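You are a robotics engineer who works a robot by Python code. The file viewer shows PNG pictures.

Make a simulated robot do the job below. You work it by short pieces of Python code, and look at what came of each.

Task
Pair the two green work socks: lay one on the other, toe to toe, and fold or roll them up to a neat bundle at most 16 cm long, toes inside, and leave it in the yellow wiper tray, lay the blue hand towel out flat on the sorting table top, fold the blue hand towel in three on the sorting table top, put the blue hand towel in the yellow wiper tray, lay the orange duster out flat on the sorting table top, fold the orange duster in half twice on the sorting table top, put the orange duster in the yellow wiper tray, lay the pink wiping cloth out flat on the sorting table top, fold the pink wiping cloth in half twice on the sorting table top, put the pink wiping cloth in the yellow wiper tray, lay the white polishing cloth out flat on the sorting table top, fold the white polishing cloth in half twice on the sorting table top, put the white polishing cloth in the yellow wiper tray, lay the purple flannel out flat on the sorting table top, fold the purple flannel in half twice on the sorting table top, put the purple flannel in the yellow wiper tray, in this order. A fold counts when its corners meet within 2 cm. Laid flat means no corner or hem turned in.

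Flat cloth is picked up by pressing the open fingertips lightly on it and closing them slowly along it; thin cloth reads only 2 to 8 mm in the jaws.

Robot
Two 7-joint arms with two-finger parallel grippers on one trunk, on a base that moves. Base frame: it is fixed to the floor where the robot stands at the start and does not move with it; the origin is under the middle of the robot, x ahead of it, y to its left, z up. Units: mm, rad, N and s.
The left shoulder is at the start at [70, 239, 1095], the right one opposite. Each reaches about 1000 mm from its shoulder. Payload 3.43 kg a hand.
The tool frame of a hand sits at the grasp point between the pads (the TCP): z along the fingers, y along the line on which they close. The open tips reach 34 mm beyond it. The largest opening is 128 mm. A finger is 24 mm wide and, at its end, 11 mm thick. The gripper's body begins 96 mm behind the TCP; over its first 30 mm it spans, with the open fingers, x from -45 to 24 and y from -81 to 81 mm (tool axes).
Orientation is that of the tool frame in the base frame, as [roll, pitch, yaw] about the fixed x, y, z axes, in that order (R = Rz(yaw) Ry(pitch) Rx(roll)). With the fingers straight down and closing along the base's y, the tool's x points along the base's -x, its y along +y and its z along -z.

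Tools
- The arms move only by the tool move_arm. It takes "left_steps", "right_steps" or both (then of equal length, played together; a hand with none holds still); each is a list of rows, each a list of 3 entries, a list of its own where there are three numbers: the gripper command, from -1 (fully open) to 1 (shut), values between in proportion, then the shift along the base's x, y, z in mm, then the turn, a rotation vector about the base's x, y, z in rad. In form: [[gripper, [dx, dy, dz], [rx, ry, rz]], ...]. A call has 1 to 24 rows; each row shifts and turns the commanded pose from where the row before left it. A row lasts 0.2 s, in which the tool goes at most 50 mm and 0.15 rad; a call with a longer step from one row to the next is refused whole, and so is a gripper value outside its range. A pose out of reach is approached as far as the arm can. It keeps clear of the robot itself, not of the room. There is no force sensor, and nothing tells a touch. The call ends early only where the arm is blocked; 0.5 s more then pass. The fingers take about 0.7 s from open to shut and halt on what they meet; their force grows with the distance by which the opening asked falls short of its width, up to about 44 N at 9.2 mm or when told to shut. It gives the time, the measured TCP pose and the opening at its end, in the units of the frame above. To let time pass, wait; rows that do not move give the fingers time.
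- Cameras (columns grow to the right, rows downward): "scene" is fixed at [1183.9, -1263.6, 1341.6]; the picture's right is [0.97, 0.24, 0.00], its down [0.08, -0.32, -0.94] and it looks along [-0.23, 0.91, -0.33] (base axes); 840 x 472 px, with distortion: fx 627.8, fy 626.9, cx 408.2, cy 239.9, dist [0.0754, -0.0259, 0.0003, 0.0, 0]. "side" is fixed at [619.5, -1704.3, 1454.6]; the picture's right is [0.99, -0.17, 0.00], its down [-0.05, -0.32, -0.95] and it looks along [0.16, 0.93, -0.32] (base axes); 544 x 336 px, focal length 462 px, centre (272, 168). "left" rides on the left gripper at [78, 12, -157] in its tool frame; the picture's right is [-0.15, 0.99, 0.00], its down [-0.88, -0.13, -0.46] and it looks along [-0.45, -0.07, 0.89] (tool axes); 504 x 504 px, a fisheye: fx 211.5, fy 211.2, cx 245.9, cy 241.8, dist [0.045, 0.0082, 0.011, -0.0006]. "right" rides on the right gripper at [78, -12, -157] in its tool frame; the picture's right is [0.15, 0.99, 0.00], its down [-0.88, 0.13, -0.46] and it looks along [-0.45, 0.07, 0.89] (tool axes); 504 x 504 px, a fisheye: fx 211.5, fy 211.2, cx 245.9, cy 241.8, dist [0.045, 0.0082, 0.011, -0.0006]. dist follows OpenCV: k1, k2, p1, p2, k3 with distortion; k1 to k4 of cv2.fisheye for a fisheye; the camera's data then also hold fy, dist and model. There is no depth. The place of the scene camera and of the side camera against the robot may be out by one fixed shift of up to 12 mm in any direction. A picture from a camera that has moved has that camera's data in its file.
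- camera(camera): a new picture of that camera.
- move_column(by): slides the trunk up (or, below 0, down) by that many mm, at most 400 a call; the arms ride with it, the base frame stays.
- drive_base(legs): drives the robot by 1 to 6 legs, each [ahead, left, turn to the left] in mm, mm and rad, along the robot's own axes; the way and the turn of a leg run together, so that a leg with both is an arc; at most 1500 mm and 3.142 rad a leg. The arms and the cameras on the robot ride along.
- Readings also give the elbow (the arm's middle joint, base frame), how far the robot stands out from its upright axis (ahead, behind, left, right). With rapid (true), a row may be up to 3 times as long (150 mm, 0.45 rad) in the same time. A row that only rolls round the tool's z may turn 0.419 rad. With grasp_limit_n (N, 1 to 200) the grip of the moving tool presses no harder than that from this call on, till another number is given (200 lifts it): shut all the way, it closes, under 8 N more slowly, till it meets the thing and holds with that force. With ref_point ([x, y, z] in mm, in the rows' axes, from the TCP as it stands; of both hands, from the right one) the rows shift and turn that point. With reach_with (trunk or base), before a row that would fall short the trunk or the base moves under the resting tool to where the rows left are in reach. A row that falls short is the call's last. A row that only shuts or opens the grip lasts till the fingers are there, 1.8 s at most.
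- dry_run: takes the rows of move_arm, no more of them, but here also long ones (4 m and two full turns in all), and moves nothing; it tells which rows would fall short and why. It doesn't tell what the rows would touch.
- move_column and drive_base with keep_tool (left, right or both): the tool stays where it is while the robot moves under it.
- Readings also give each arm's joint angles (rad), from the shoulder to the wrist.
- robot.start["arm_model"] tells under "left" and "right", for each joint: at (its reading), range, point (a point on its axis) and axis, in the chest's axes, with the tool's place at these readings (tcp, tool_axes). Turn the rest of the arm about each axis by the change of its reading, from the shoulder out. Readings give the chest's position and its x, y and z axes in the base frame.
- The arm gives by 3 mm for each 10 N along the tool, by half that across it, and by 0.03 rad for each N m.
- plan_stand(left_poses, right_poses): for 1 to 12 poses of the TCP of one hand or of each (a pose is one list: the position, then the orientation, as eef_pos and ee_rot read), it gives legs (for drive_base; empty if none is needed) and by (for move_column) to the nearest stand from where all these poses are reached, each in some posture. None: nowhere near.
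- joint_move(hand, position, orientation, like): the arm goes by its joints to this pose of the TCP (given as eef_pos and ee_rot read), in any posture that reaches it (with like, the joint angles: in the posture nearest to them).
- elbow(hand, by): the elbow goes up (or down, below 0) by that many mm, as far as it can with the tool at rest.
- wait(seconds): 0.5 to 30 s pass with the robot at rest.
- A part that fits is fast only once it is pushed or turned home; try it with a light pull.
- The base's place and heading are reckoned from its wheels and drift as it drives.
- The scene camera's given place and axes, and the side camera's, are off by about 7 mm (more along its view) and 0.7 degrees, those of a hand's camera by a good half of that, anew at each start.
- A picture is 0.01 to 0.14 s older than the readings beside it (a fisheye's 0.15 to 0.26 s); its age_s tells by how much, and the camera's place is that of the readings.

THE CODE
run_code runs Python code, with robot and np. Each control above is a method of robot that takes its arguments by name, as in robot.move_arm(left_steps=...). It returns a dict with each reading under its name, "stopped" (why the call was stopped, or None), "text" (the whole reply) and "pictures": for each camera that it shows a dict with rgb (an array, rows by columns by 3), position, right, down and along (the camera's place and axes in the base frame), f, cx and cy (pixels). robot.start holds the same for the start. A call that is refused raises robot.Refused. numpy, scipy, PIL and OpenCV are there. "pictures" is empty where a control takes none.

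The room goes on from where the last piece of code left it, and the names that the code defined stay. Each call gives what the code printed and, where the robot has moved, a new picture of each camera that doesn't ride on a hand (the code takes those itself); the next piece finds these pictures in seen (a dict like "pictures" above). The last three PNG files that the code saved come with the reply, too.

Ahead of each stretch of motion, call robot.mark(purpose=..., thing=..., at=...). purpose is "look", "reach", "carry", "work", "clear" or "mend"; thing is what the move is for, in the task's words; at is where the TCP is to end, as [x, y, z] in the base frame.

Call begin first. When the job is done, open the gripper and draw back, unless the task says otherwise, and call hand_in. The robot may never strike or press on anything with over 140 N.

Request:
begin()

```text
The code runs in /workdir/runs/start0.
t: 0.0
left_eef_pos: [577.3, 123.1, 1121.3]
left_ee_rot: [-3.141, -0.002, 3.141]
left_gripper_width: 127.8
left_joint angles: [1.831, 0.457, -1.222, 1.618, 1.85, -2.011, 1.264]
left_elbow: [452.6, 401.0, 1204.9]
right_eef_pos: [540.0, -266.3, 1122.2]
right_ee_rot: [3.141, -0.003, -3.141]
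right_gripper_width: 128.1
right_joint angles: [1.895, 0.785, -1.285, 1.78, -1.21, 2.011, -2.032]
right_elbow: [375.7, -519.9, 1206.1]
trunk travel left (down, up): [-575.0, 365.0]
robot x, y, heading: [0.6, -1.1, -0.003]
stands out: [628.0, 299.0, 482.0, 602.0]
chest position: [5.1, -0.2, 1094.7]
chest axes: [[1.0, 0.0, -0.0043], [0.0, 1.0, 0.0006], [0.0043, -0.0006, 1.0]]
at 0 s; pictures: scene, side
```

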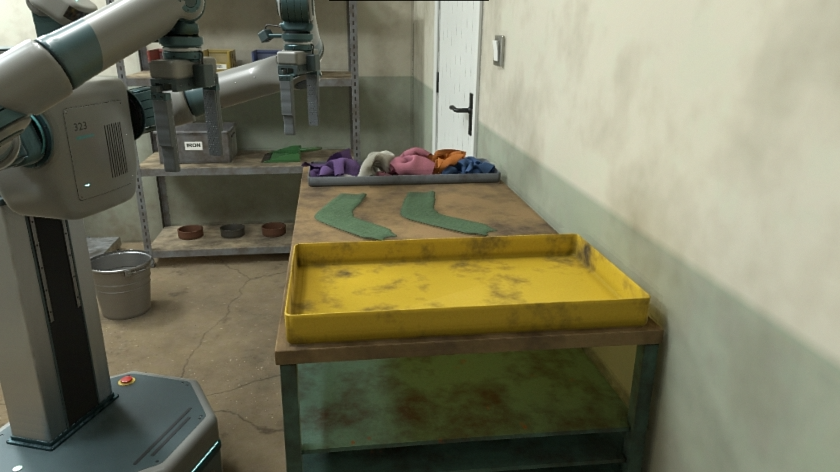

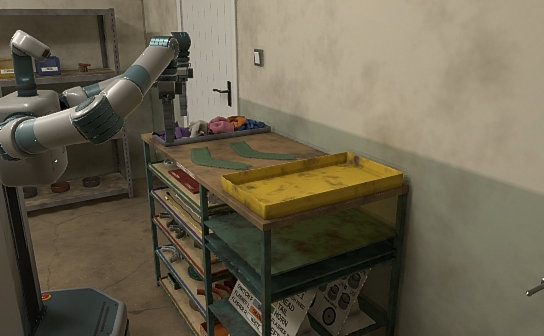

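```python
import numpy as np, cv2
from PIL import Image
print(robot.start.keys())
for k,v in robot.start.items():
    if k not in('pictures','text'): print(k,v)
P={}
for c in ['scene','side','left','right']:
    r=robot.camera(camera=c)
    p=r['pictures'][c]; P[c]=p
    print(c,{k:v for k,v in p.items() if k!='rgb'})
def up(a,s): return cv2.resize(a,None,fx=s,fy=s,interpolation=cv2.INTER_CUBIC)
Image.fromarray(up(P['scene']['rgb'][120:400,250:700],3)).save('a.png')
Image.fromarray(up(P['left']['rgb'],2)).save('b.png')
Image.fromarray(up(P['right']['rgb'],2)).save('c.png')
```

```text
dict_keys(['stopped', 'text', 't', 'left_eef_pos', 'left_ee_rot', 'left_gripper_width', 'left_joint angles', 'left_elbow', 'right_eef_pos', 'right_ee_rot', 'right_gripper_width', 'right_joint angles', 'right_elbow', 'trunk travel left (down, up)', 'robot x, y, heading', 'stands out', 'chest position', 'chest axes', 'pictures', 'arm_model'])
stopped None
t 0.0
left_eef_pos [577.3, 123.1, 1121.3]
left_ee_rot [-3.141, -0.002, 3.141]
left_gripper_width 127.8
left_joint angles [1.831, 0.457, -1.222, 1.618, 1.85, -2.011, 1.264]
left_elbow [452.6, 401.0, 1204.9]
right_eef_pos [540.0, -266.3, 1122.2]
right_ee_rot [3.141, -0.003, -3.141]
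right_gripper_width 128.1
right_joint angles [1.895, 0.785, -1.285, 1.78, -1.21, 2.011, -2.032]
right_elbow [375.7, -519.9, 1206.1]
trunk travel left (down, up) [-575.0, 365.0]
robot x, y, heading [0.6, -1.1, -0.003]
stands out [628.0, 299.0, 482.0, 602.0]
chest position [5.1, -0.2, 1094.7]
chest axes [[1.0, 0.0, -0.0043], [0.0, 1.0, 0.0006], [0.0043, -0.0006, 1.0]]
arm_model {'left': {'at': [1.83068, 0.4578, -1.22086, 1.61792, 1.84918, -2.01044, 1.26379], 'range': [[-1.15192, 2.96706], [-0.40143, 2.56563], [-2.56563, 2.56563], [0.03491, 2.51327], [-2.86234, 2.86234], [-2.00713, 2.00713], [-3.00197, 3.00197]], 'point': [[65.3, 163.9, 0.6], [65.3, 240.1, 0.5], [176.6, 296.9, 30.6], [446.4, 402.0, 115.1], [504.2, 322.2, 169.5], [566.0, 124.9, 267.5], [566.4, 124.8, 212.5]], 'axis': [[0.0, -1.0, 0.0006], [-0.2611, 0.0006, 0.9653], [-0.8659, -0.4421, -0.2339], [0.3915, -0.308, -0.8671], [-0.2702, 0.8623, -0.4283], [-0.9533, -0.3018, -0.0063], [-0.0069, 0.0009, 1.0]], 'slides': [False, False, False, False, False, False, False], 'tcp': [567.7, 124.6, 31.5], 'tool_axes': [[-1.0, 0.0004, -0.0069], [0.0005, 1.0, -0.0009], [0.0069, -0.0009, -1.0]]}, 'right': {'at': [1.89613, 0.78627, -1.28474, 1.78076, -1.21004, 2.01027, -2.03156], 'range': [[-1.15192, 2.96706], [-0.40143, 2.56563], [-2.56563, 2.56563], [0.03491, 2.51327], [-2.86234, 2.86234], [-2.00713, 2.00713], [-3.00197, 3.00197]], 'point': [[65.3, -162.7, 0.7], [65.3, -238.8, 0.8], [151.2, -329.7, 30.2], [369.6, -519.8, 114.8], [437.8, -450.4, 171.6], [529.2, -264.9, 269.5], [529.6, -264.9, 214.5]], 'axis': [[0.0, -1.0, 0.0006], [0.3238, -0.0006, -0.9461], [0.6685, -0.7075, 0.2292], [-0.4996, -0.1989, 0.8431], [0.3995, 0.8107, 0.428], [-0.8955, 0.445, -0.0069], [0.0074, -0.0006, -1.0]], 'slides': [False, False, False, False,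 False, False, False], 'tcp': [531.0, -265.0, 33.5], 'tool_axes': [[-1.0, 0.0005, -0.0074], [0.0005, 1.0, -0.0006], [0.0074, -0.0006, -1.0]]}}
scene {'position': array([ 1183.9, -1263.6,  1341.6]), 'right': array([0.9707, 0.2403, 0.    ]), 'down': array([ 0.0804, -0.3248, -0.9424]), 'along': array([-0.2264,  0.9148, -0.3346]), 'f': 627.8, 'cx': 408.2, 'cy': 239.9, 'fy': 626.9, 'dist': array([ 0.0754, -0.0259,  0.0003,  0.    ,  0.    ]), 'model': 'radial', 'age_s': 0.085}
side {'position': array([  619.5, -1704.3,  1454.6]), 'right': array([ 0.9853, -0.1706,  0.    ]), 'down': array([-0.0546, -0.3155, -0.9473]), 'along': array([ 0.1616,  0.9334, -0.3202]), 'f': 461.6, 'cx': 272.0, 'cy': 168.0, 'age_s': 0.097}
left {'position': array([ 498.6,  134. , 1278.2]), 'right': array([0.147 , 0.9892, 0.    ]), 'down': array([ 0.8808, -0.1309,  0.4549]), 'along': array([ 0.45  , -0.0669, -0.8905]), 'f': 211.5, 'cx': 245.9, 'cy': 241.8, 'fy': 211.2, 'dist': array([ 0.045 ,  0.0082,  0.011 , -0.0006]), 'model': 'fisheye', 'age_s': 0.158}
right {'position': array([ 462.9, -280.1, 1279.9]), 'right': array([-0.147 ,  0.9891,  0.001 ]), 'down': array([0.8813, 0.1306, 0.4541]), 'along': array([ 0.4491,  0.0677, -0.8909]), 'f': 211.5, 'cx': 245.9, 'cy': 241.8, 'fy': 211.2, 'dist': array([ 0.045 ,  0.0082,  0.011 , -0.0006]), 'model': 'fisheye', 'age_s': 0.184}
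at 0 s; pictures: a.png, b.png, c.png
```

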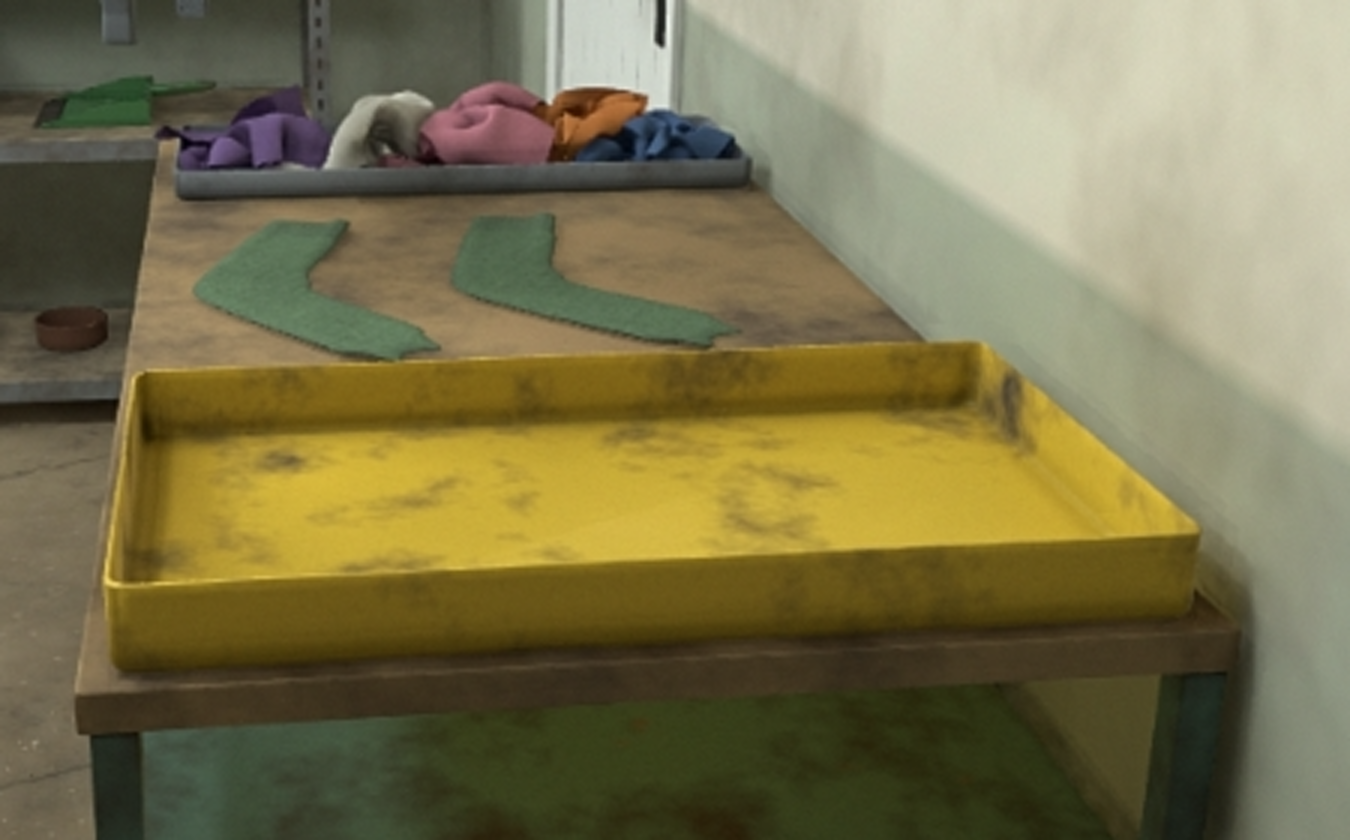

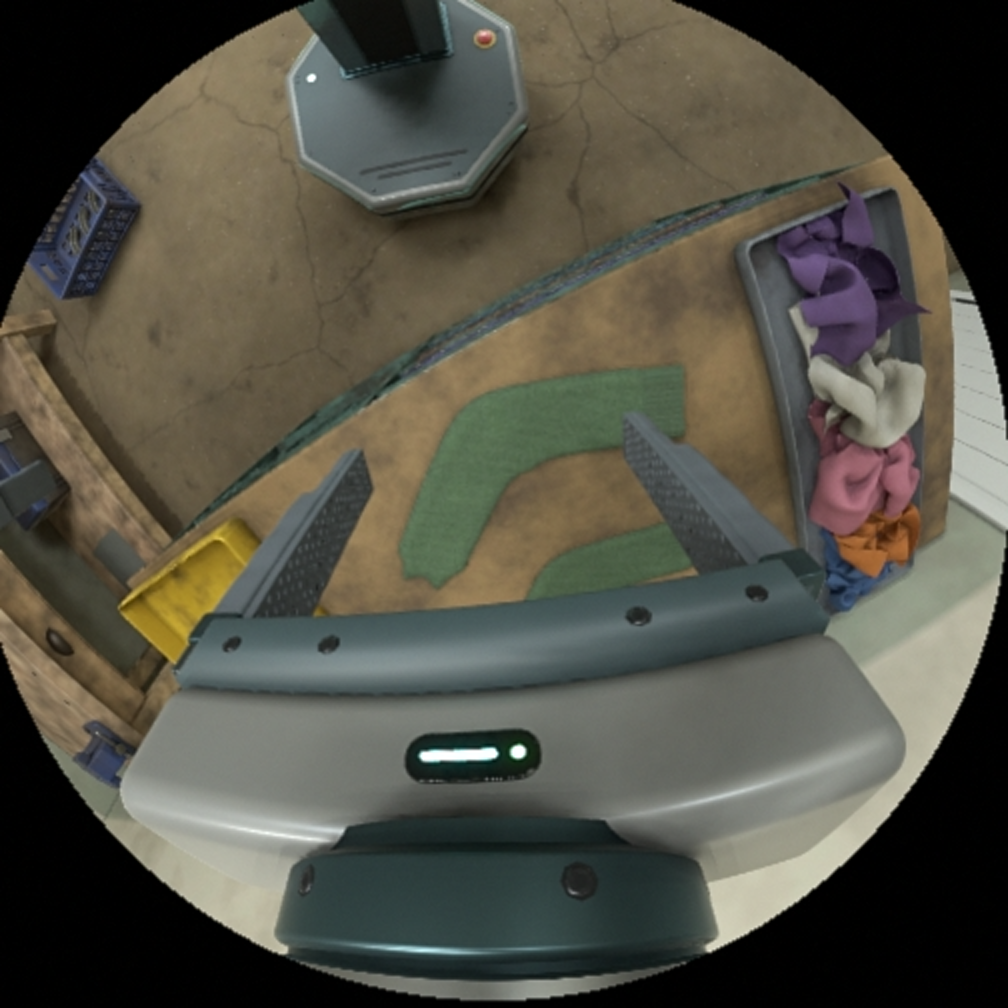

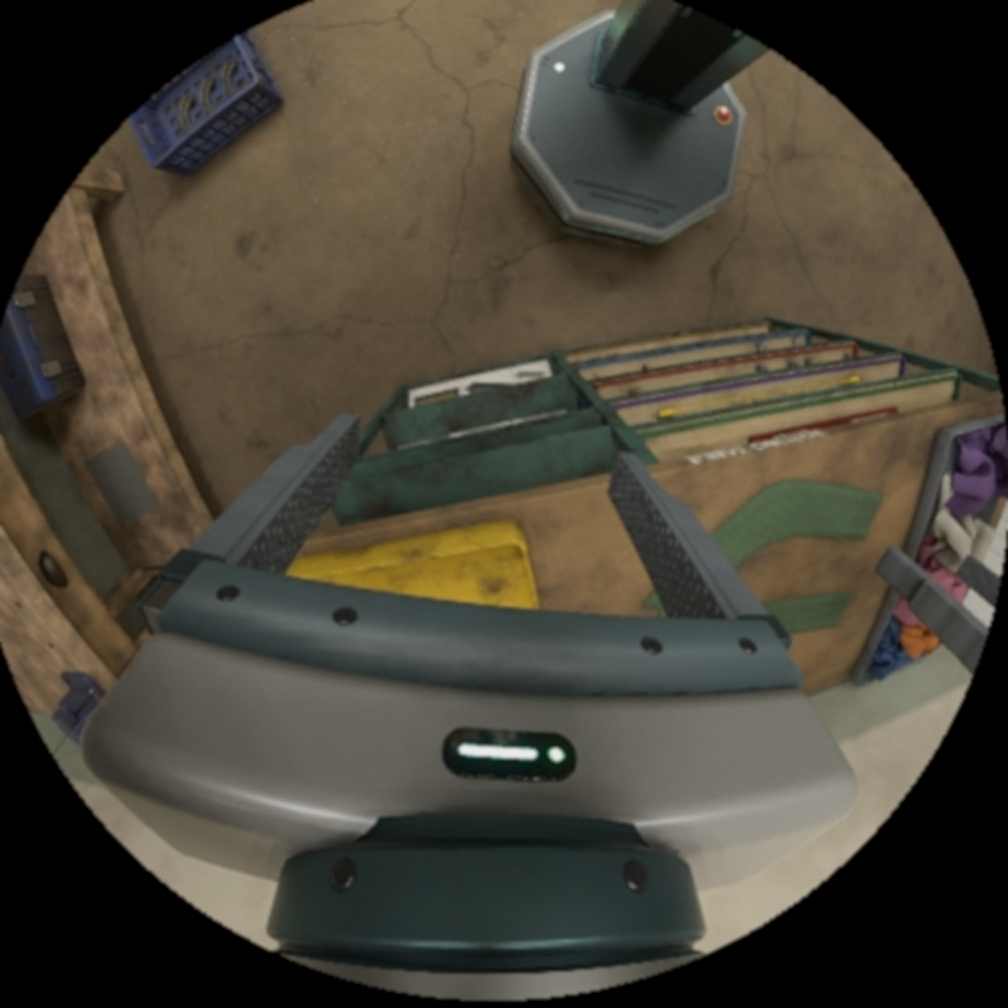

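```python
from scipy.spatial.transform import Rotation as Rot
def proj(p,X):
    X=np.asarray(X,float); d=X-p['position']
    x=d@p['right']; y=d@p['down']; z=d@p['along']
    f=p['f']; fy=p.get('fy',f); m=p.get('model')
    if m=='fisheye':
        r=np.hypot(x,y)+1e-9; th=np.arctan2(r,z); k=p['dist']
        td=th*(1+k[0]*th**2+k[1]*th**4+k[2]*th**6+k[3]*th**8)
        u=td*x/r; v=td*y/r
    else:
        u=x/z; v=y/z
        if m=='radial':
            k=p['dist']; r2=u*u+v*v; s=1+k[0]*r2+k[1]*r2**2+k[4]*r2**3
            u,v=u*s+2*k[2]*u*v+k[3]*(r2+2*u*u), v*s+k[2]*(r2+2*v*v)+2*k[3]*u*v
    return np.stack([u*f+p['cx'],v*fy+p['cy']],-1)
def ray(p,uv):
    f=p['f']; fy=p.get('fy',f); m=p.get('model')
    a=(uv[0]-p['cx'])/f; b=(uv[1]-p['cy'])/fy
    if m=='fisheye':
        td=np.hypot(a,b)+1e-12; k=p['dist']; th=td
        for i in range(30):
            g=th*(1+k[0]*th**2+k[1]*th**4+k[2]*th**6+k[3]*th**8)-td
            th-=g/(1+3*k[0]*th**2+5*k[1]*th**4+7*k[2]*th**6+9*k[3]*th**8)
        v=np.array([np.sin(th)*a/td,np.sin(th)*b/td,np.cos(th)])
    elif m=='radial':
        q=cv2.undistortPoints(np.array([[[uv[0],uv[1]]]],float),np.array([[f,0,p['cx']],[0,fy,p['cy']],[0,0,1]]),p['dist'])[0,0]
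        v=np.array([q[0],q[1],1])
    else: v=np.array([a,b,1])
    d=v[0]*p['right']+v[1]*p['down']+v[2]*p['along']
    return d/np.linalg.norm(d)
def hit(p,uv,z):
    d=ray(p,uv); return p['position']+d*(z-p['position'][2])/d[2]
def tri(*obs):
    A=np.zeros((3,3));b=np.zeros(3)
    for p,uv in obs:
        d=ray(p,uv); M=np.eye(3)-np.outer(d,d); A+=M; b+=M@p['position']
    X=np.linalg.solve(A,b)
    return X.round(1),[round(float(np.linalg.norm(np.cross(X-p['position'],ray(p,uv)))),1) for p,uv in obs]
S=P['scene'];D=P['side'];L=P['left'];R=P['right']
def sc(u,v): return (250+(u+.5)/3-.5,120+(v+.5)/3-.5)
def h(u,v): return ((u+.5)/2-.5,(v+.5)/2-.5)
print('cuff1 near',tri((S,sc(272,221)),(L,h(683,366)),(R,h(884,494))))
print('cuff1 far',tri((S,sc(348,221)),(L,h(686,435)),(R,h(866,538))))
print('heel',tri((S,sc(194,290)),(L,h(475,400)),(R,h(780,483))))
print('toe',tri((S,sc(440,348)),(L,h(439,589))))
print('toe',tri((S,sc(395,360)),(L,h(408,578))))
print('table corner near right',tri((S,sc(77,693)),(D,(263,224))))
print('table corner far right',tri((S,sc(1241,630)),(D,(409,186))))
print('table corner near left',tri((S,sc(160,141)),(D,(141,135)),(L,h(890,157))))
print('tray corner',tri((S,sc(137,373)),(D,(221,177)),(L,h(238,519)),(R,h(518,523))))
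Image.fromarray(up(D['rgb'][90:260,120:430],4)).save('a.png')
```

```text
cuff1 near (array([599.2, 311. , 880.9]), [4.8, 2.4, 3.8])
cuff1 far (array([671.3, 314.5, 885.5]), [4.0, 1.6, 2.6])
heel (array([609.5, 100.1, 881.2]), [2.6, 3.2, 3.0])
toe (array([837.9,  17.3, 879.5]), [2.0, 2.0])
toe (array([813.7, -17. , 880.4]), [1.0, 1.0])
table corner near right (array([ 798.9, -517.5,  879.6]), [0.2, 0.2])
table corner far right (array([1361.4, -277.3,  866.4]), [2.5, 2.5])
table corner near left (array([368. , 590.7, 879.1]), [8.2, 9.3, 5.6])
tray corner (array([ 694.1, -204.2,  913.6]), [12.0, 8.3, 14.6, 15.8])
at 0 s; pictures: a.png
```

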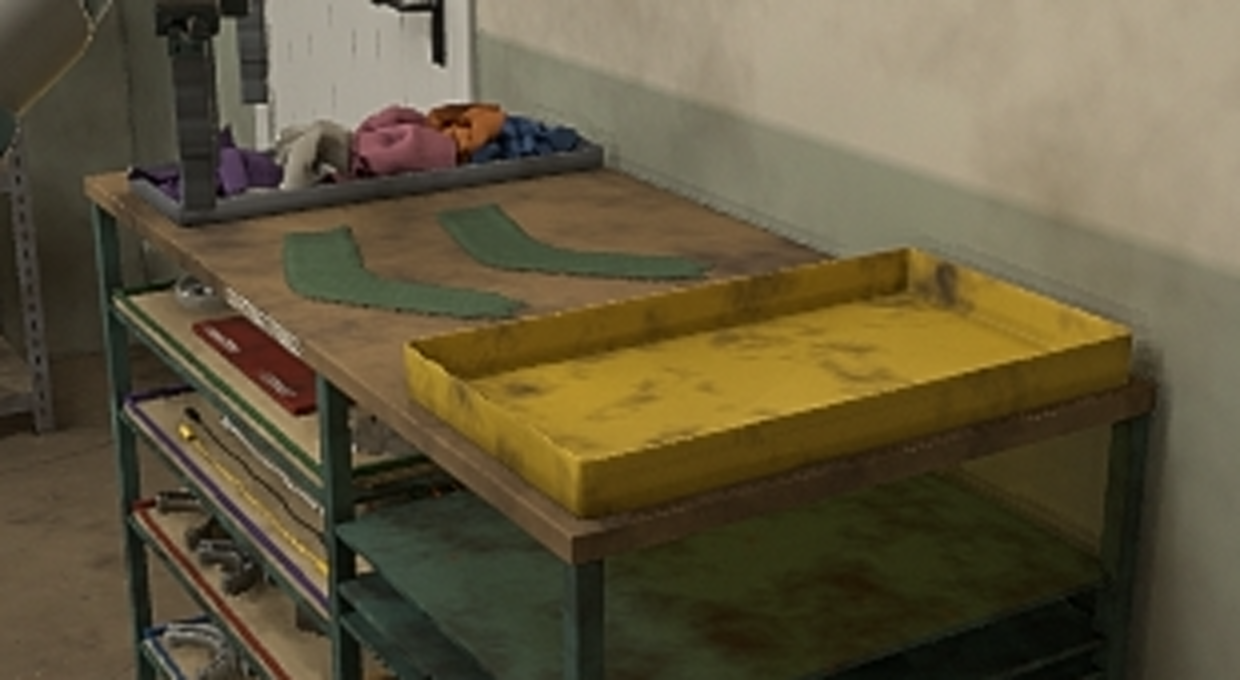

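```python
A=0.371
U=np.array([np.cos(A),np.sin(A),0]); V=np.array([-np.sin(A),np.cos(A),0]); Z=np.array([0,0,1.])
ZT=878.
def W(u,v,z=0): return U*u+V*v+Z*z
def T(X): X=np.asarray(X,float); return np.array([X@U,X@V,X[2]])
print(T([798.9,-517.5,879]),T([1361,-277,879]),T([368,590.7,879]))
def ortho(p,z=None,ur=(500,1220),vr=(-820,480),s=1.0,grid=50,label=True):
    # image: up = +u, left = +v (as the robot sees it)
    if z is None: z=ZT
    us=np.arange(ur[1],ur[0],-1/s); vs=np.arange(vr[1],vr[0],-1/s)
    uu,vv=np.meshgrid(us,vs,indexing='ij')
    X=uu[...,None]*U+vv[...,None]*V+Z*z
    q=proj(p,X).astype(np.float32)
    bad=((X-p['position'])@p['along'])<-50
    q[bad]=-10
    im=cv2.remap(p['rgb'],q[...,0],q[...,1],cv2.INTER_CUBIC)
    if grid:
        ov=im.copy()
        for u in range(int(np.ceil(ur[0]/grid))*grid,int(ur[1])+1,grid):
            y=int(round((ur[1]-u)*s)); cv2.line(ov,(0,y),(im.shape[1],y),(255,255,255),1)
        for v in range(int(np.ceil(vr[0]/grid))*grid,int(vr[1])+1,grid):
            x=int(round((vr[1]-v)*s)); cv2.line(ov,(x,0),(x,im.shape[0]),(255,255,255),1)
        im=cv2.addWeighted(im,.78,ov,.22,0)
        for u in range(int(np.ceil(ur[0]/grid))*grid,int(ur[1])+1,grid):
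            y=int(round((ur[1]-u)*s)); cv2.putText(im,str(u),(2,y+4),0,.4,(0,255,255),1)
        for v in range(int(np.ceil(vr[0]/grid))*grid,int(vr[1])+1,grid):
            x=int(round((vr[1]-v)*s)); cv2.putText(im,str(v),(x-14,12),0,.4,(0,255,255),1)
    return im
def sv(im,n): Image.fromarray(im).save(n)
sv(ortho(S),'a.png'); sv(ortho(L),'b.png'); sv(ortho(D),'c.png')
```

```text
[ 556.92867767 -771.9312845   879.        ] [1167.9790452  -751.58163228  879.        ] [557.12007171 417.09437265 879.        ]
at 0 s; pictures: a.png, b.png, c.png
```

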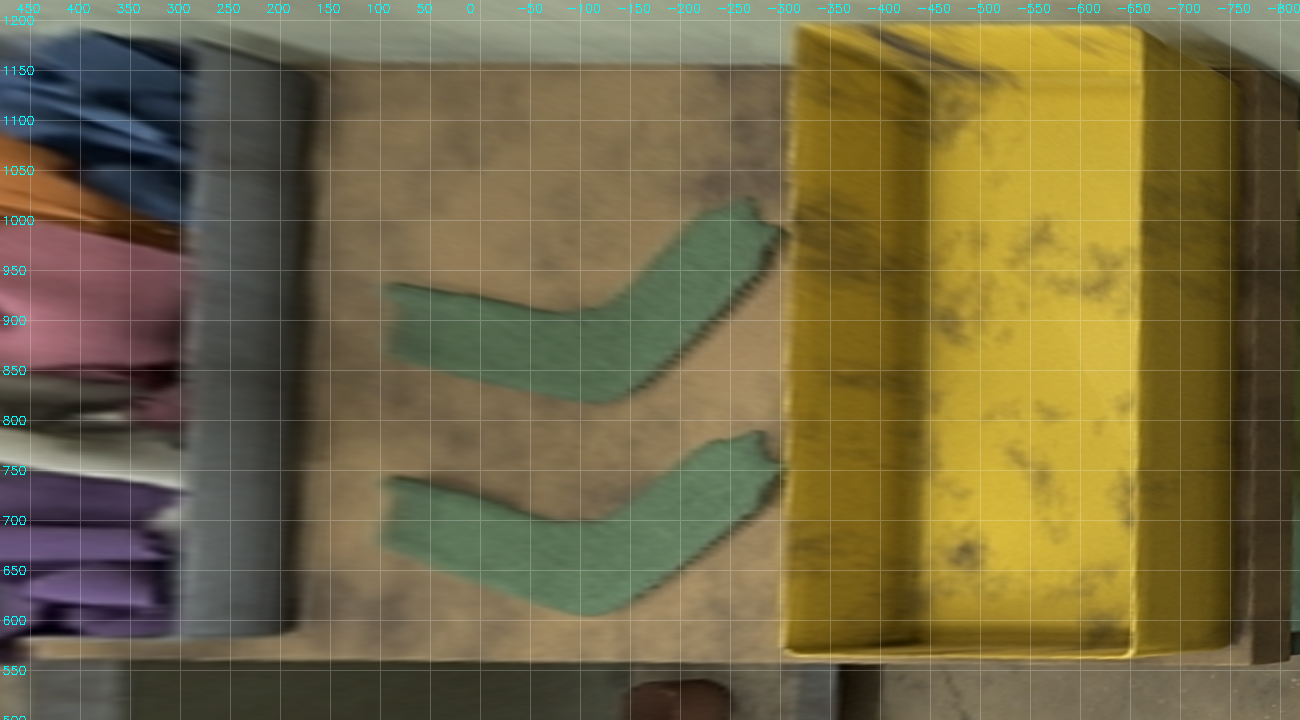

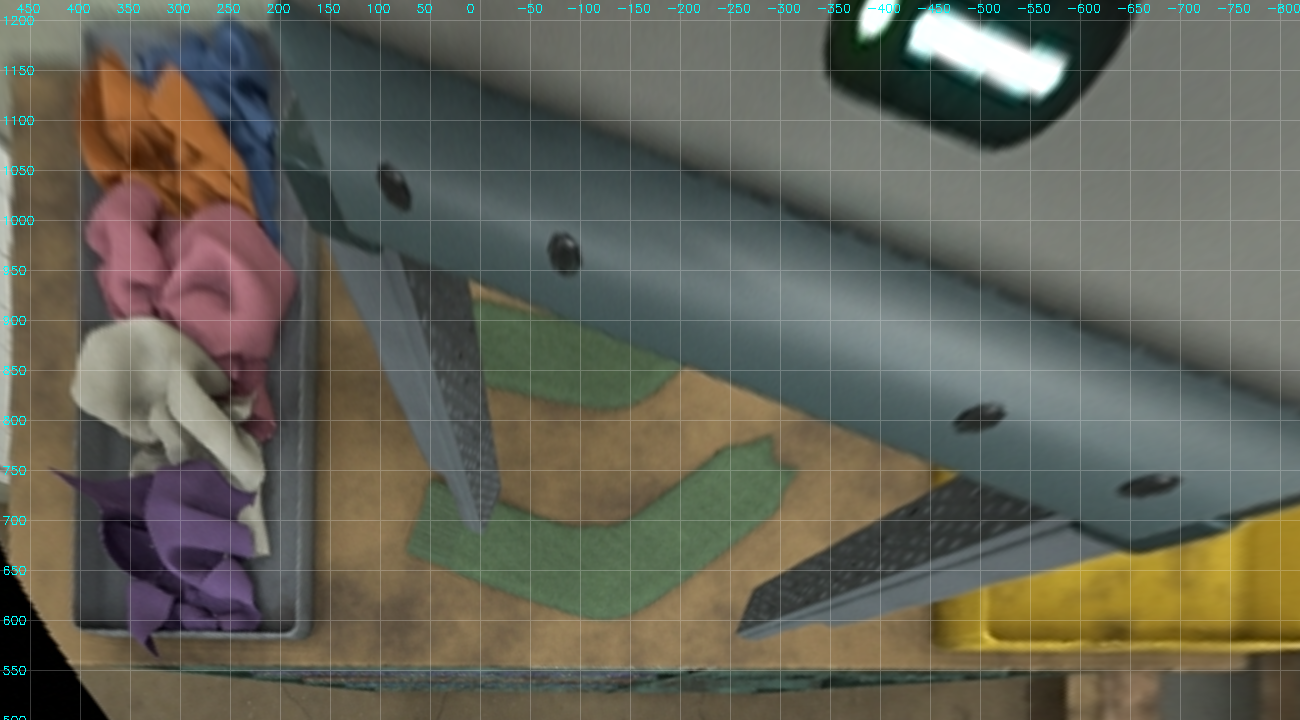

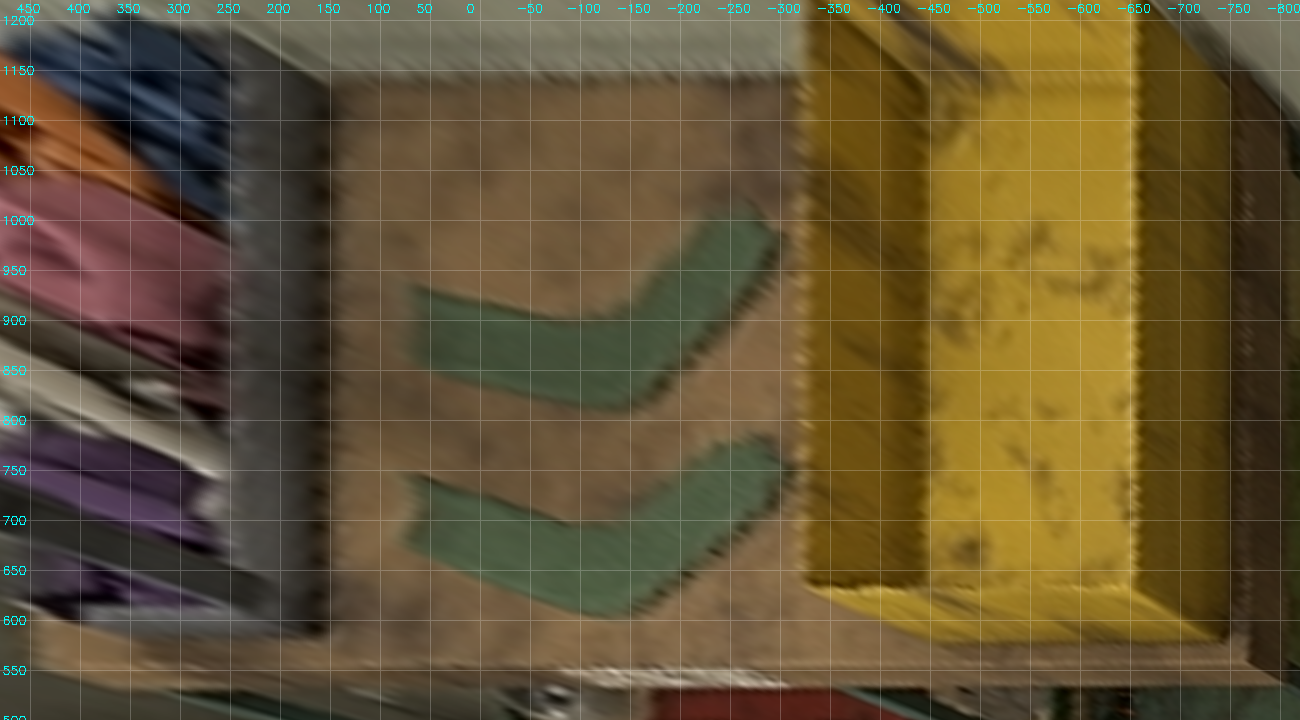

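```python
for uv in [(380,210),(470,195),(528,120),(300,160),(290,85)]:
    print(hit(L,h(*uv),200).round(), hit(L,h(*uv),280).round())
print('estop',tri((L,h(485,38)),(R,h(724,114)),(S,(126,380))))
print('front corner',tri((L,h(470,195)),(R,h(665,240))),tri((L,h(378,208)),(R,h(567,222))))
AM=robot.start['arm_model']
def fk(hand,q):
    m=AM[hand]; Rm=np.eye(3); t=np.zeros(3); pts=[]
    for i in range(7):
        a=np.array(m['axis'][i],float); a/=np.linalg.norm(a); p=np.array(m['point'][i],float)
        pts.append(Rm@p+t)
        Ri=Rot.from_rotvec(a*(q[i]-m['at'][i])).as_matrix()
        t=Rm@(p-Ri@p)+t; Rm=Rm@Ri
    return Rm@np.array(m['tcp'])+t, Rm@np.array(m['tool_axes']).T, np.array(pts)
x,Rr,pts=fk('left',AM['left']['at'])
print(np.linalg.norm(pts[3]-pts[1]),np.linalg.norm(pts[5]-pts[3]),np.linalg.norm(x-pts[5]))
def RD(yaw=0,tilt=0,tdir=0):
    # fingers down; yaw 0: closing along table v, camera toward the robot. tilt: fingers lean toward table direction tdir (0=+u)
    R0=Rot.from_euler('z',A+yaw)*Rot.from_matrix(np.array([[-1,0,0],[0,1,0],[0,0,-1.]]))
    d=np.cos(tdir)*U+np.sin(tdir)*V
    return Rot.from_rotvec(np.cross(-Z,d)*tilt)*R0
def pose(u,v,z,R_): return list(W(u,v,z))+list(R_.as_euler('xyz'))
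r=robot.plan_stand(left_poses=[pose(1050,260,950,RD(0,.4)),pose(900,60,912,RD(1.4)),pose(620,60,912,RD(0))],right_poses=[pose(990,-270,912,RD(0.7)),pose(1030,-600,930,RD(0,.4)),pose(620,-300,912,RD(0))])
print(r['text'])
```

```text
[ 271. -105.  200.] [288. -87. 280.]
[278. 114. 200.] [294. 115. 280.]
[111. 276. 200.] [139. 265. 280.]
[  89. -283.  200.] [ 119. -252.  280.]
[-117. -276.  200.] [ -71. -245.  280.]
estop (array([-79. , 199.2, 263.7]), [4.8, 7.3, 4.1])
front corner (array([278.9, 114.5, 231.2]), [5.1, 5.1]) (array([ 267. , -118.1,  164.4]), [10.1, 10.1])
429.63005015943656 338.10402245462865 236.00631347487297
legs: [[225.0, 75.0, 0.0], [0.0, 0.0, 0.524]]
by: 200.0
at 0 s; pictures: scene, side
```

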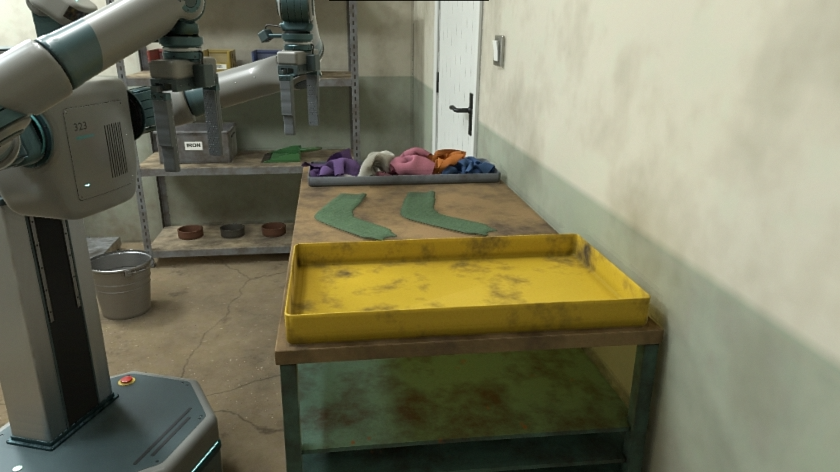

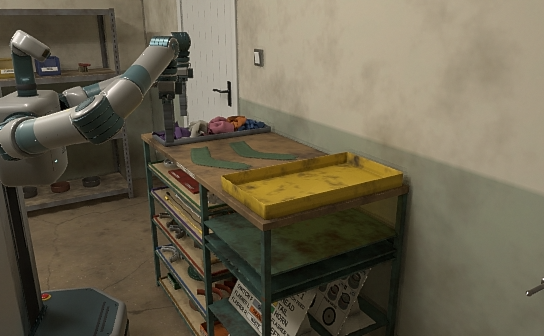

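```python
th=A+0.003
tgt=W(212,-140)[:2]-np.array([0.6,-1.1])
Vm=np.array([[np.sin(th)/th,-(1-np.cos(th))/th],[(1-np.cos(th))/th,np.sin(th)/th]])
leg=np.linalg.solve(Vm,tgt); print(leg)
robot.mark(purpose="reach",thing="green work socks",at=[float(x) for x in W(790,-20,1270)])
r=robot.drive_base(legs=[[float(leg[0]),float(leg[1]),float(th)]]); print(r['text'])
r=robot.move_column(by=150); print(r['text'])
def cam(c): return robot.camera(camera=c)['pictures'][c]
L=cam('left');R=cam('right');S=cam('scene');D=cam('side')
sv(ortho(L),'a.png'); sv(ortho(R),'b.png'); sv(up(L['rgb'],2),'c.png')
```

```text
[235.01856624 -98.22761214]
t: 2.7
left_eef_pos: [738.9, 272.7, 1121.1]
left_ee_rot: [3.141, -0.001, -2.77]
left_gripper_width: 127.8
left_joint angles: [1.831, 0.457, -1.222, 1.616, 1.85, -2.012, 1.264]
left_elbow: [520.4, 485.8, 1207.0]
right_eef_pos: [847.2, -104.5, 1122.2]
right_ee_rot: [3.14, -0.001, -2.771]
right_gripper_width: 128.1
right_joint angles: [1.895, 0.785, -1.285, 1.78, -1.21, 2.011, -2.032]
right_elbow: [786.2, -402.5, 1207.4]
trunk travel left (down, up): [-575.0, 365.0]
robot x, y, heading: [248.4, -53.0, 0.371]
stands out: [628.0, 299.0, 481.0, 602.0]
chest position: [251.5, -51.8, 1094.5]
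chest axes: [[0.9315, 0.3638, -0.004], [-0.3638, 0.9315, 0.0006], [0.0039, 0.0009, 1.0]]
t: 5.3
left_eef_pos: [740.2, 273.6, 1270.7]
left_ee_rot: [3.141, -0.003, -2.77]
left_gripper_width: 127.8
left_joint angles: [1.831, 0.459, -1.222, 1.62, 1.852, -2.011, 1.265]
left_elbow: [519.8, 485.6, 1357.5]
right_eef_pos: [848.6, -103.5, 1272.2]
right_ee_rot: [3.14, -0.003, -2.771]
right_gripper_width: 128.1
right_joint angles: [1.894, 0.787, -1.283, 1.782, -1.21, 2.011, -2.03]
right_elbow: [787.1, -402.9, 1359.0]
trunk travel left (down, up): [-725.0, 215.0]
robot x, y, heading: [248.4, -53.0, 0.371]
stands out: [629.0, 299.0, 482.0, 602.0]
chest position: [252.6, -50.9, 1245.1]
chest axes: [[0.9315, 0.3637, -0.0046], [-0.3637, 0.9315, 0.0006], [0.0045, 0.0011, 1.0]]
at 5 s; pictures: scene, side, a.png, b.png, c.png
```

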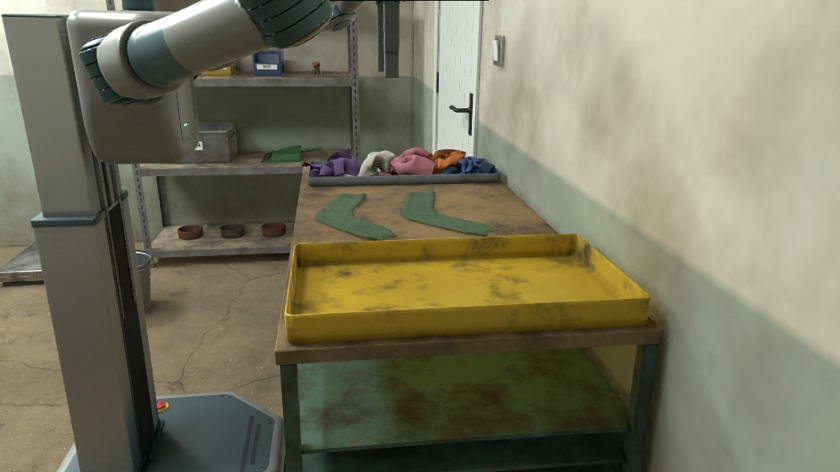

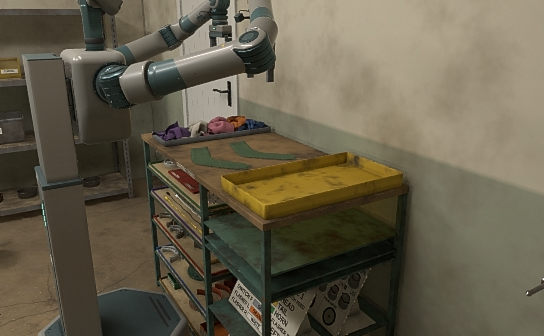

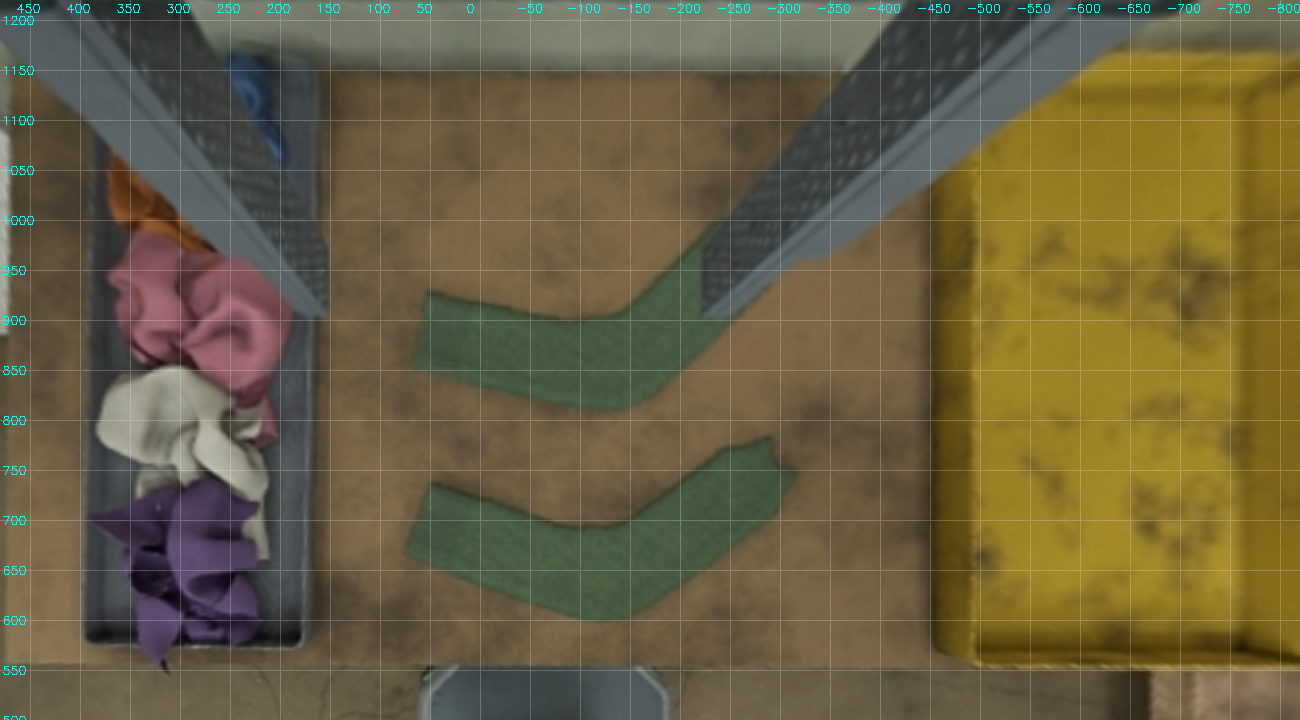

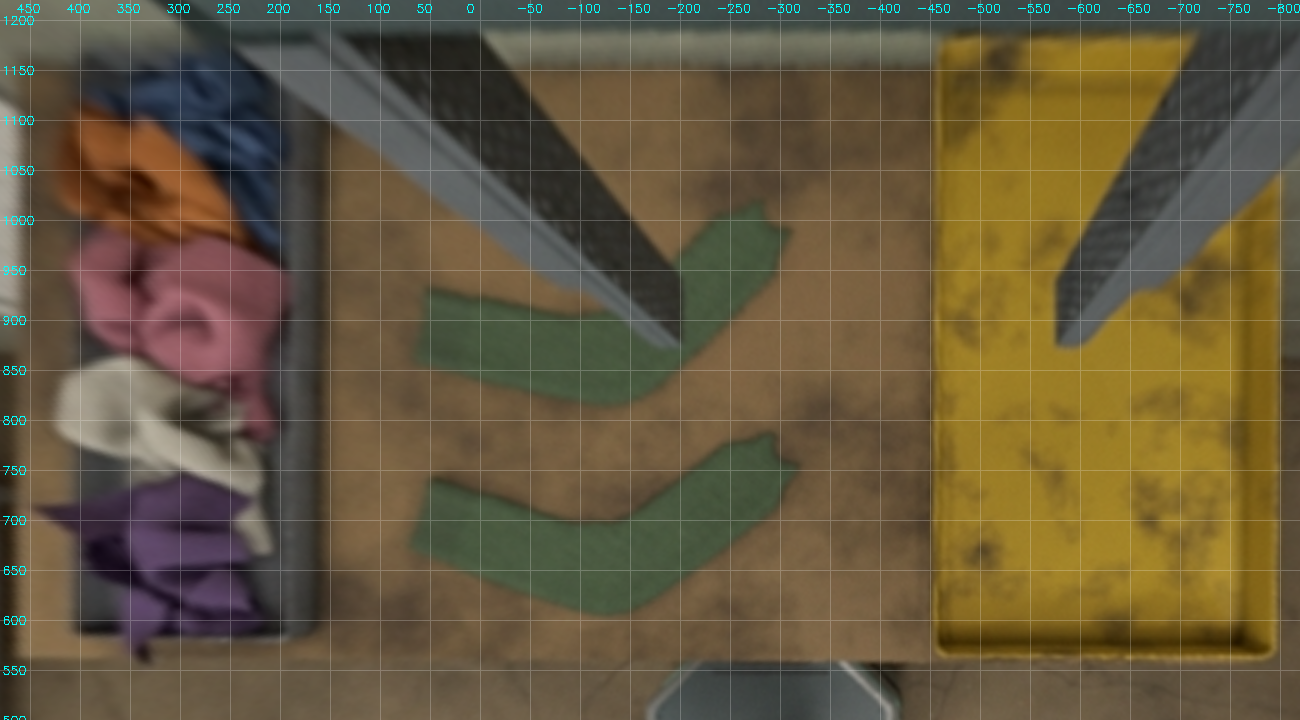

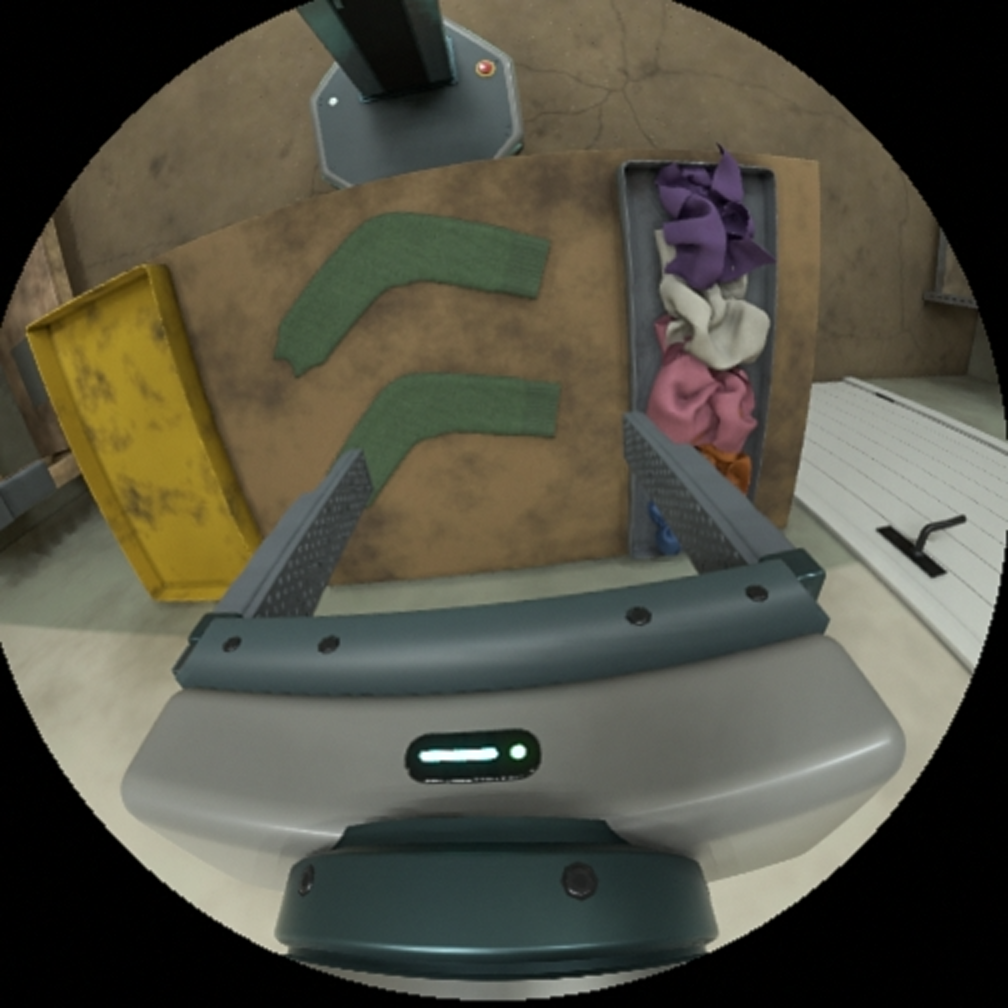

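```python
from scipy.optimize import minimize, least_squares
from scipy.spatial import cKDTree
UR=(500,1220);VR=(-820,480)
def green(im):
    im=im.astype(int); return ((im[...,1]>im[...,0]+6)&(im[...,1]>im[...,2]+12)&(im[...,0]<110)).astype(np.uint8)
mL=green(ortho(L,880,grid=0)); mR=green(ortho(R,880,grid=0))
def cont(m,minA=2000,ur=UR,vr=VR,s=1):
    m=cv2.morphologyEx(m,cv2.MORPH_OPEN,np.ones((5,5),np.uint8))
    cs,_=cv2.findContours(m,cv2.RETR_EXTERNAL,cv2.CHAIN_APPROX_NONE)
    return [np.stack([ur[1]-c[:,0,1]/s,vr[1]-c[:,0,0]/s],1).astype(float) for c in cs if cv2.contourArea(c)>minA*s*s]
for nm,m in(('L',mL),('R',mR)):
    m[:150]=0
    for c in cont(m,1000):
        ap=cv2.approxPolyDP(c.astype(np.float32)[:,None],3.5,True)[:,0]
        print(nm,ap.astype(int).tolist())

ST={'r':r}
CMD={hd:[T(r[hd+'_eef_pos']),Rot.from_euler('xyz',r[hd+'_ee_rot']),128.] for hd in('left','right')}
def gcmd(w): return float(np.clip(1-w/64.,-1,1))
def meas(hd,r=None):
    r=r or ST['r']; return T(r[hd+'_eef_pos']),Rot.from_euler('xyz',r[hd+'_ee_rot']),r[hd+'_gripper_width']
def rep(r=None):
    r=r or ST['r']
    for hd in('left','right'):
        p,R_,w=meas(hd,r); c=CMD[hd]
        print(hd,p.round(1),'err',(p-c[0]).round(1),'rot %.3f'%(R_*c[1].inv()).magnitude(),'w',w,'q',np.round(r[hd+'_joint angles'],2).tolist())
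    print('t',r['t'],'stopped',r['stopped'],'chest z',r['chest position'][2])
def build(left=None,right=None,step=40,rstep=0.13,n=None):
    # left/right: lists of waypoints (pos(u,v,z) or None, Rot or None, width or None); legs are synchronised
    wp={'left':left,'right':right}; hs=[k for k in wp if wp[k]]
    cur={k:list(CMD[k]) for k in hs}; seq={k:[] for k in hs}
    N=max(len(wp[k]) for k in hs)
    for i in range(N):
        tg={}; m=1
        st=step[i] if isinstance(step,(list,tuple)) else step
        for k in hs:
            w=wp[k][i] if i<len(wp[k]) and wp[k][i] is not None else (None,None,None)
            w=tuple(w)+(None,)*(3-len(w))
            tg[k]=[cur[k][0] if w[0] is None else np.array(w[0],float),cur[k][1] if w[1] is None else w[1],cur[k][2] if w[2] is None else w[2]]
            m=max(m,int(np.ceil(np.linalg.norm(tg[k][0]-cur[k][0])/st-1e-6)),int(np.ceil((tg[k][1]*cur[k][1].inv()).magnitude()/rstep-1e-6)))
        if n is not None and n[i]: m=max(m,n[i])
        for k in hs:
            rv=(tg[k][1]*cur[k][1].inv()).as_rotvec()
            for j in range(1,m+1):
                f=j/m
                seq[k].append([cur[k][0]+(tg[k][0]-cur[k][0])*f,Rot.from_rotvec(rv*f)*cur[k][1],cur[k][2]+(tg[k][2]-cur[k][2])*f])
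            cur[k]=tg[k]
    return seq
def rows(k,sq,prev):
    out=[]
    for s_ in sq:
        out.append([gcmd(s_[2]),[float(x) for x in W(*(s_[0]-prev[0]))],[float(x) for x in (s_[1]*prev[1].inv()).as_rotvec()]]); prev=s_
    return out
def dry(seq):
    n=len(next(iter(seq.values()))); idx=sorted(set(np.linspace(0,n-1,min(n,24)).round().astype(int)))
    r=robot.dry_run(**{k+'_steps':rows(k,[seq[k][i] for i in idx],CMD[k]) for k in seq}); return r['text']
def play(seq,quiet=False,**kw):
    n=len(next(iter(seq.values())))
    for a in range(0,n,24):
        r=robot.move_arm(**{k+'_steps':rows(k,seq[k][a:a+24],CMD[k]) for k in seq},**kw); ST['r']=r
        for k in seq: CMD[k]=list(seq[k][min(a+24,n)-1])
        bad=r['stopped'] or any(np.linalg.norm(meas(k)[0]-CMD[k][0])>12 for k in seq)
        if bad:
            print('PROBLEM',r['text']); rep()
            for k in seq:
                p,R_,w=meas(k); CMD[k][0]=p; CMD[k][1]=R_
            raise RuntimeError('stopped')
    if not quiet: rep()
    return r
def go(left=None,right=None,step=40,rstep=0.13,n=None,quiet=False,**kw): return play(build(left,right,step,rstep,n),quiet,**kw)
def mark(p,thing,at): robot.mark(purpose=p,thing=thing,at=[float(x) for x in W(*at)])
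print(dry(build([((884,18,940),RD(-0.18),50)],[((972,-262,940),RD(0.75),50)])))
```

```text
L [[747, -311], [758, -291], [778, -287], [770, -247], [696, -143], [690, -89], [733, 47], [667, 71], [606, -89], [601, -113], [603, -140], [627, -185], [705, -290]]
L [[902, -248], [905, -220], [970, -220], [975, -224], [979, -220], [911, -149], [902, -132], [897, -81], [922, 49], [854, 64], [826, -37], [811, -134], [829, -174], [870, -221]]
R [[752, -310], [762, -294], [782, -289], [773, -249], [716, -173], [695, -133], [694, -95], [721, -17], [735, 42], [729, 48], [675, 63], [653, 18], [616, -88], [608, -123], [611, -146], [634, -188], [713, -293]]
R [[985, -302], [993, -286], [1011, -279], [998, -238], [957, -198], [937, -204], [882, -204], [872, -199], [876, -170], [907, -134], [900, -107], [901, -77], [916, -18], [924, 45], [862, 58], [825, -76], [818, -121], [822, -153], [838, -180], [945, -289]]
right hand would fall short: row 11 (row 11: joint 7 at its end (1 is at the shoulder); short by 38.0 mm and 0.07 rad; another posture of the arm reaches the last pose; with reach_with the robot looks for a place from which the rows are in reach)
at 5 s; pictures: scene, side
```

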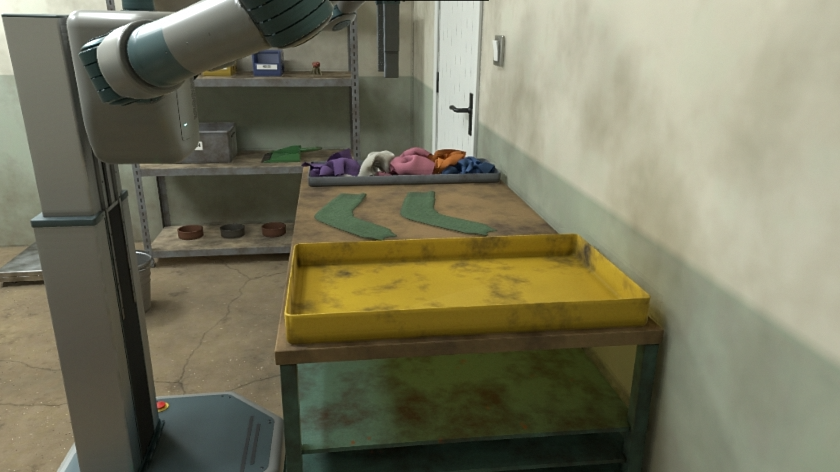

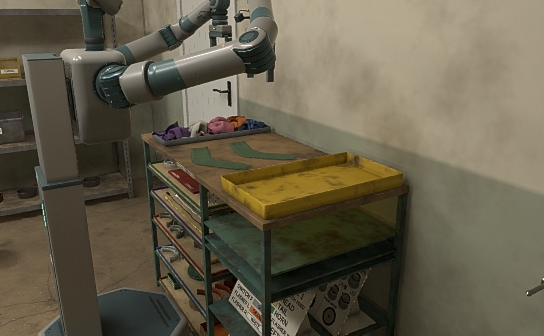

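```python
mark("reach","green work socks",(883,17,914))
sq=build([((883,17,932),RD(-0.2),50)],[((966,-261,932),RD(0.78-np.pi),50)],rstep=0.145)
print(dry(sq))
play(sq)
L0,R0=L,R
L=cam('left');R=cam('right')
sv(np.hstack([up(L['rgb'],1.5),up(R['rgb'],1.5)]),'a.png')
sv(ortho(L,880,(560,1100),(-380,160),2),'b.png'); sv(ortho(R,880,(560,1100),(-380,160),2),'c.png')
```

```text
every row is in reach
left [881.5  17.  933.3] err [-1.5 -0.   1.3] rot 0.005 w 50.1 q [1.52, 0.51, -1.69, 1.51, 1.53, -1.42, 0.8]
right [ 965.3 -259.3  932.6] err [-0.7  1.7  0.6] rot 0.004 w 49.9 q [1.58, 0.28, -1.84, 1.07, -1.44, 1.34, -0.0]
t 9.3 stopped None chest z 1246.2
at 9 s; pictures: scene, side, a.png, b.png, c.png
```

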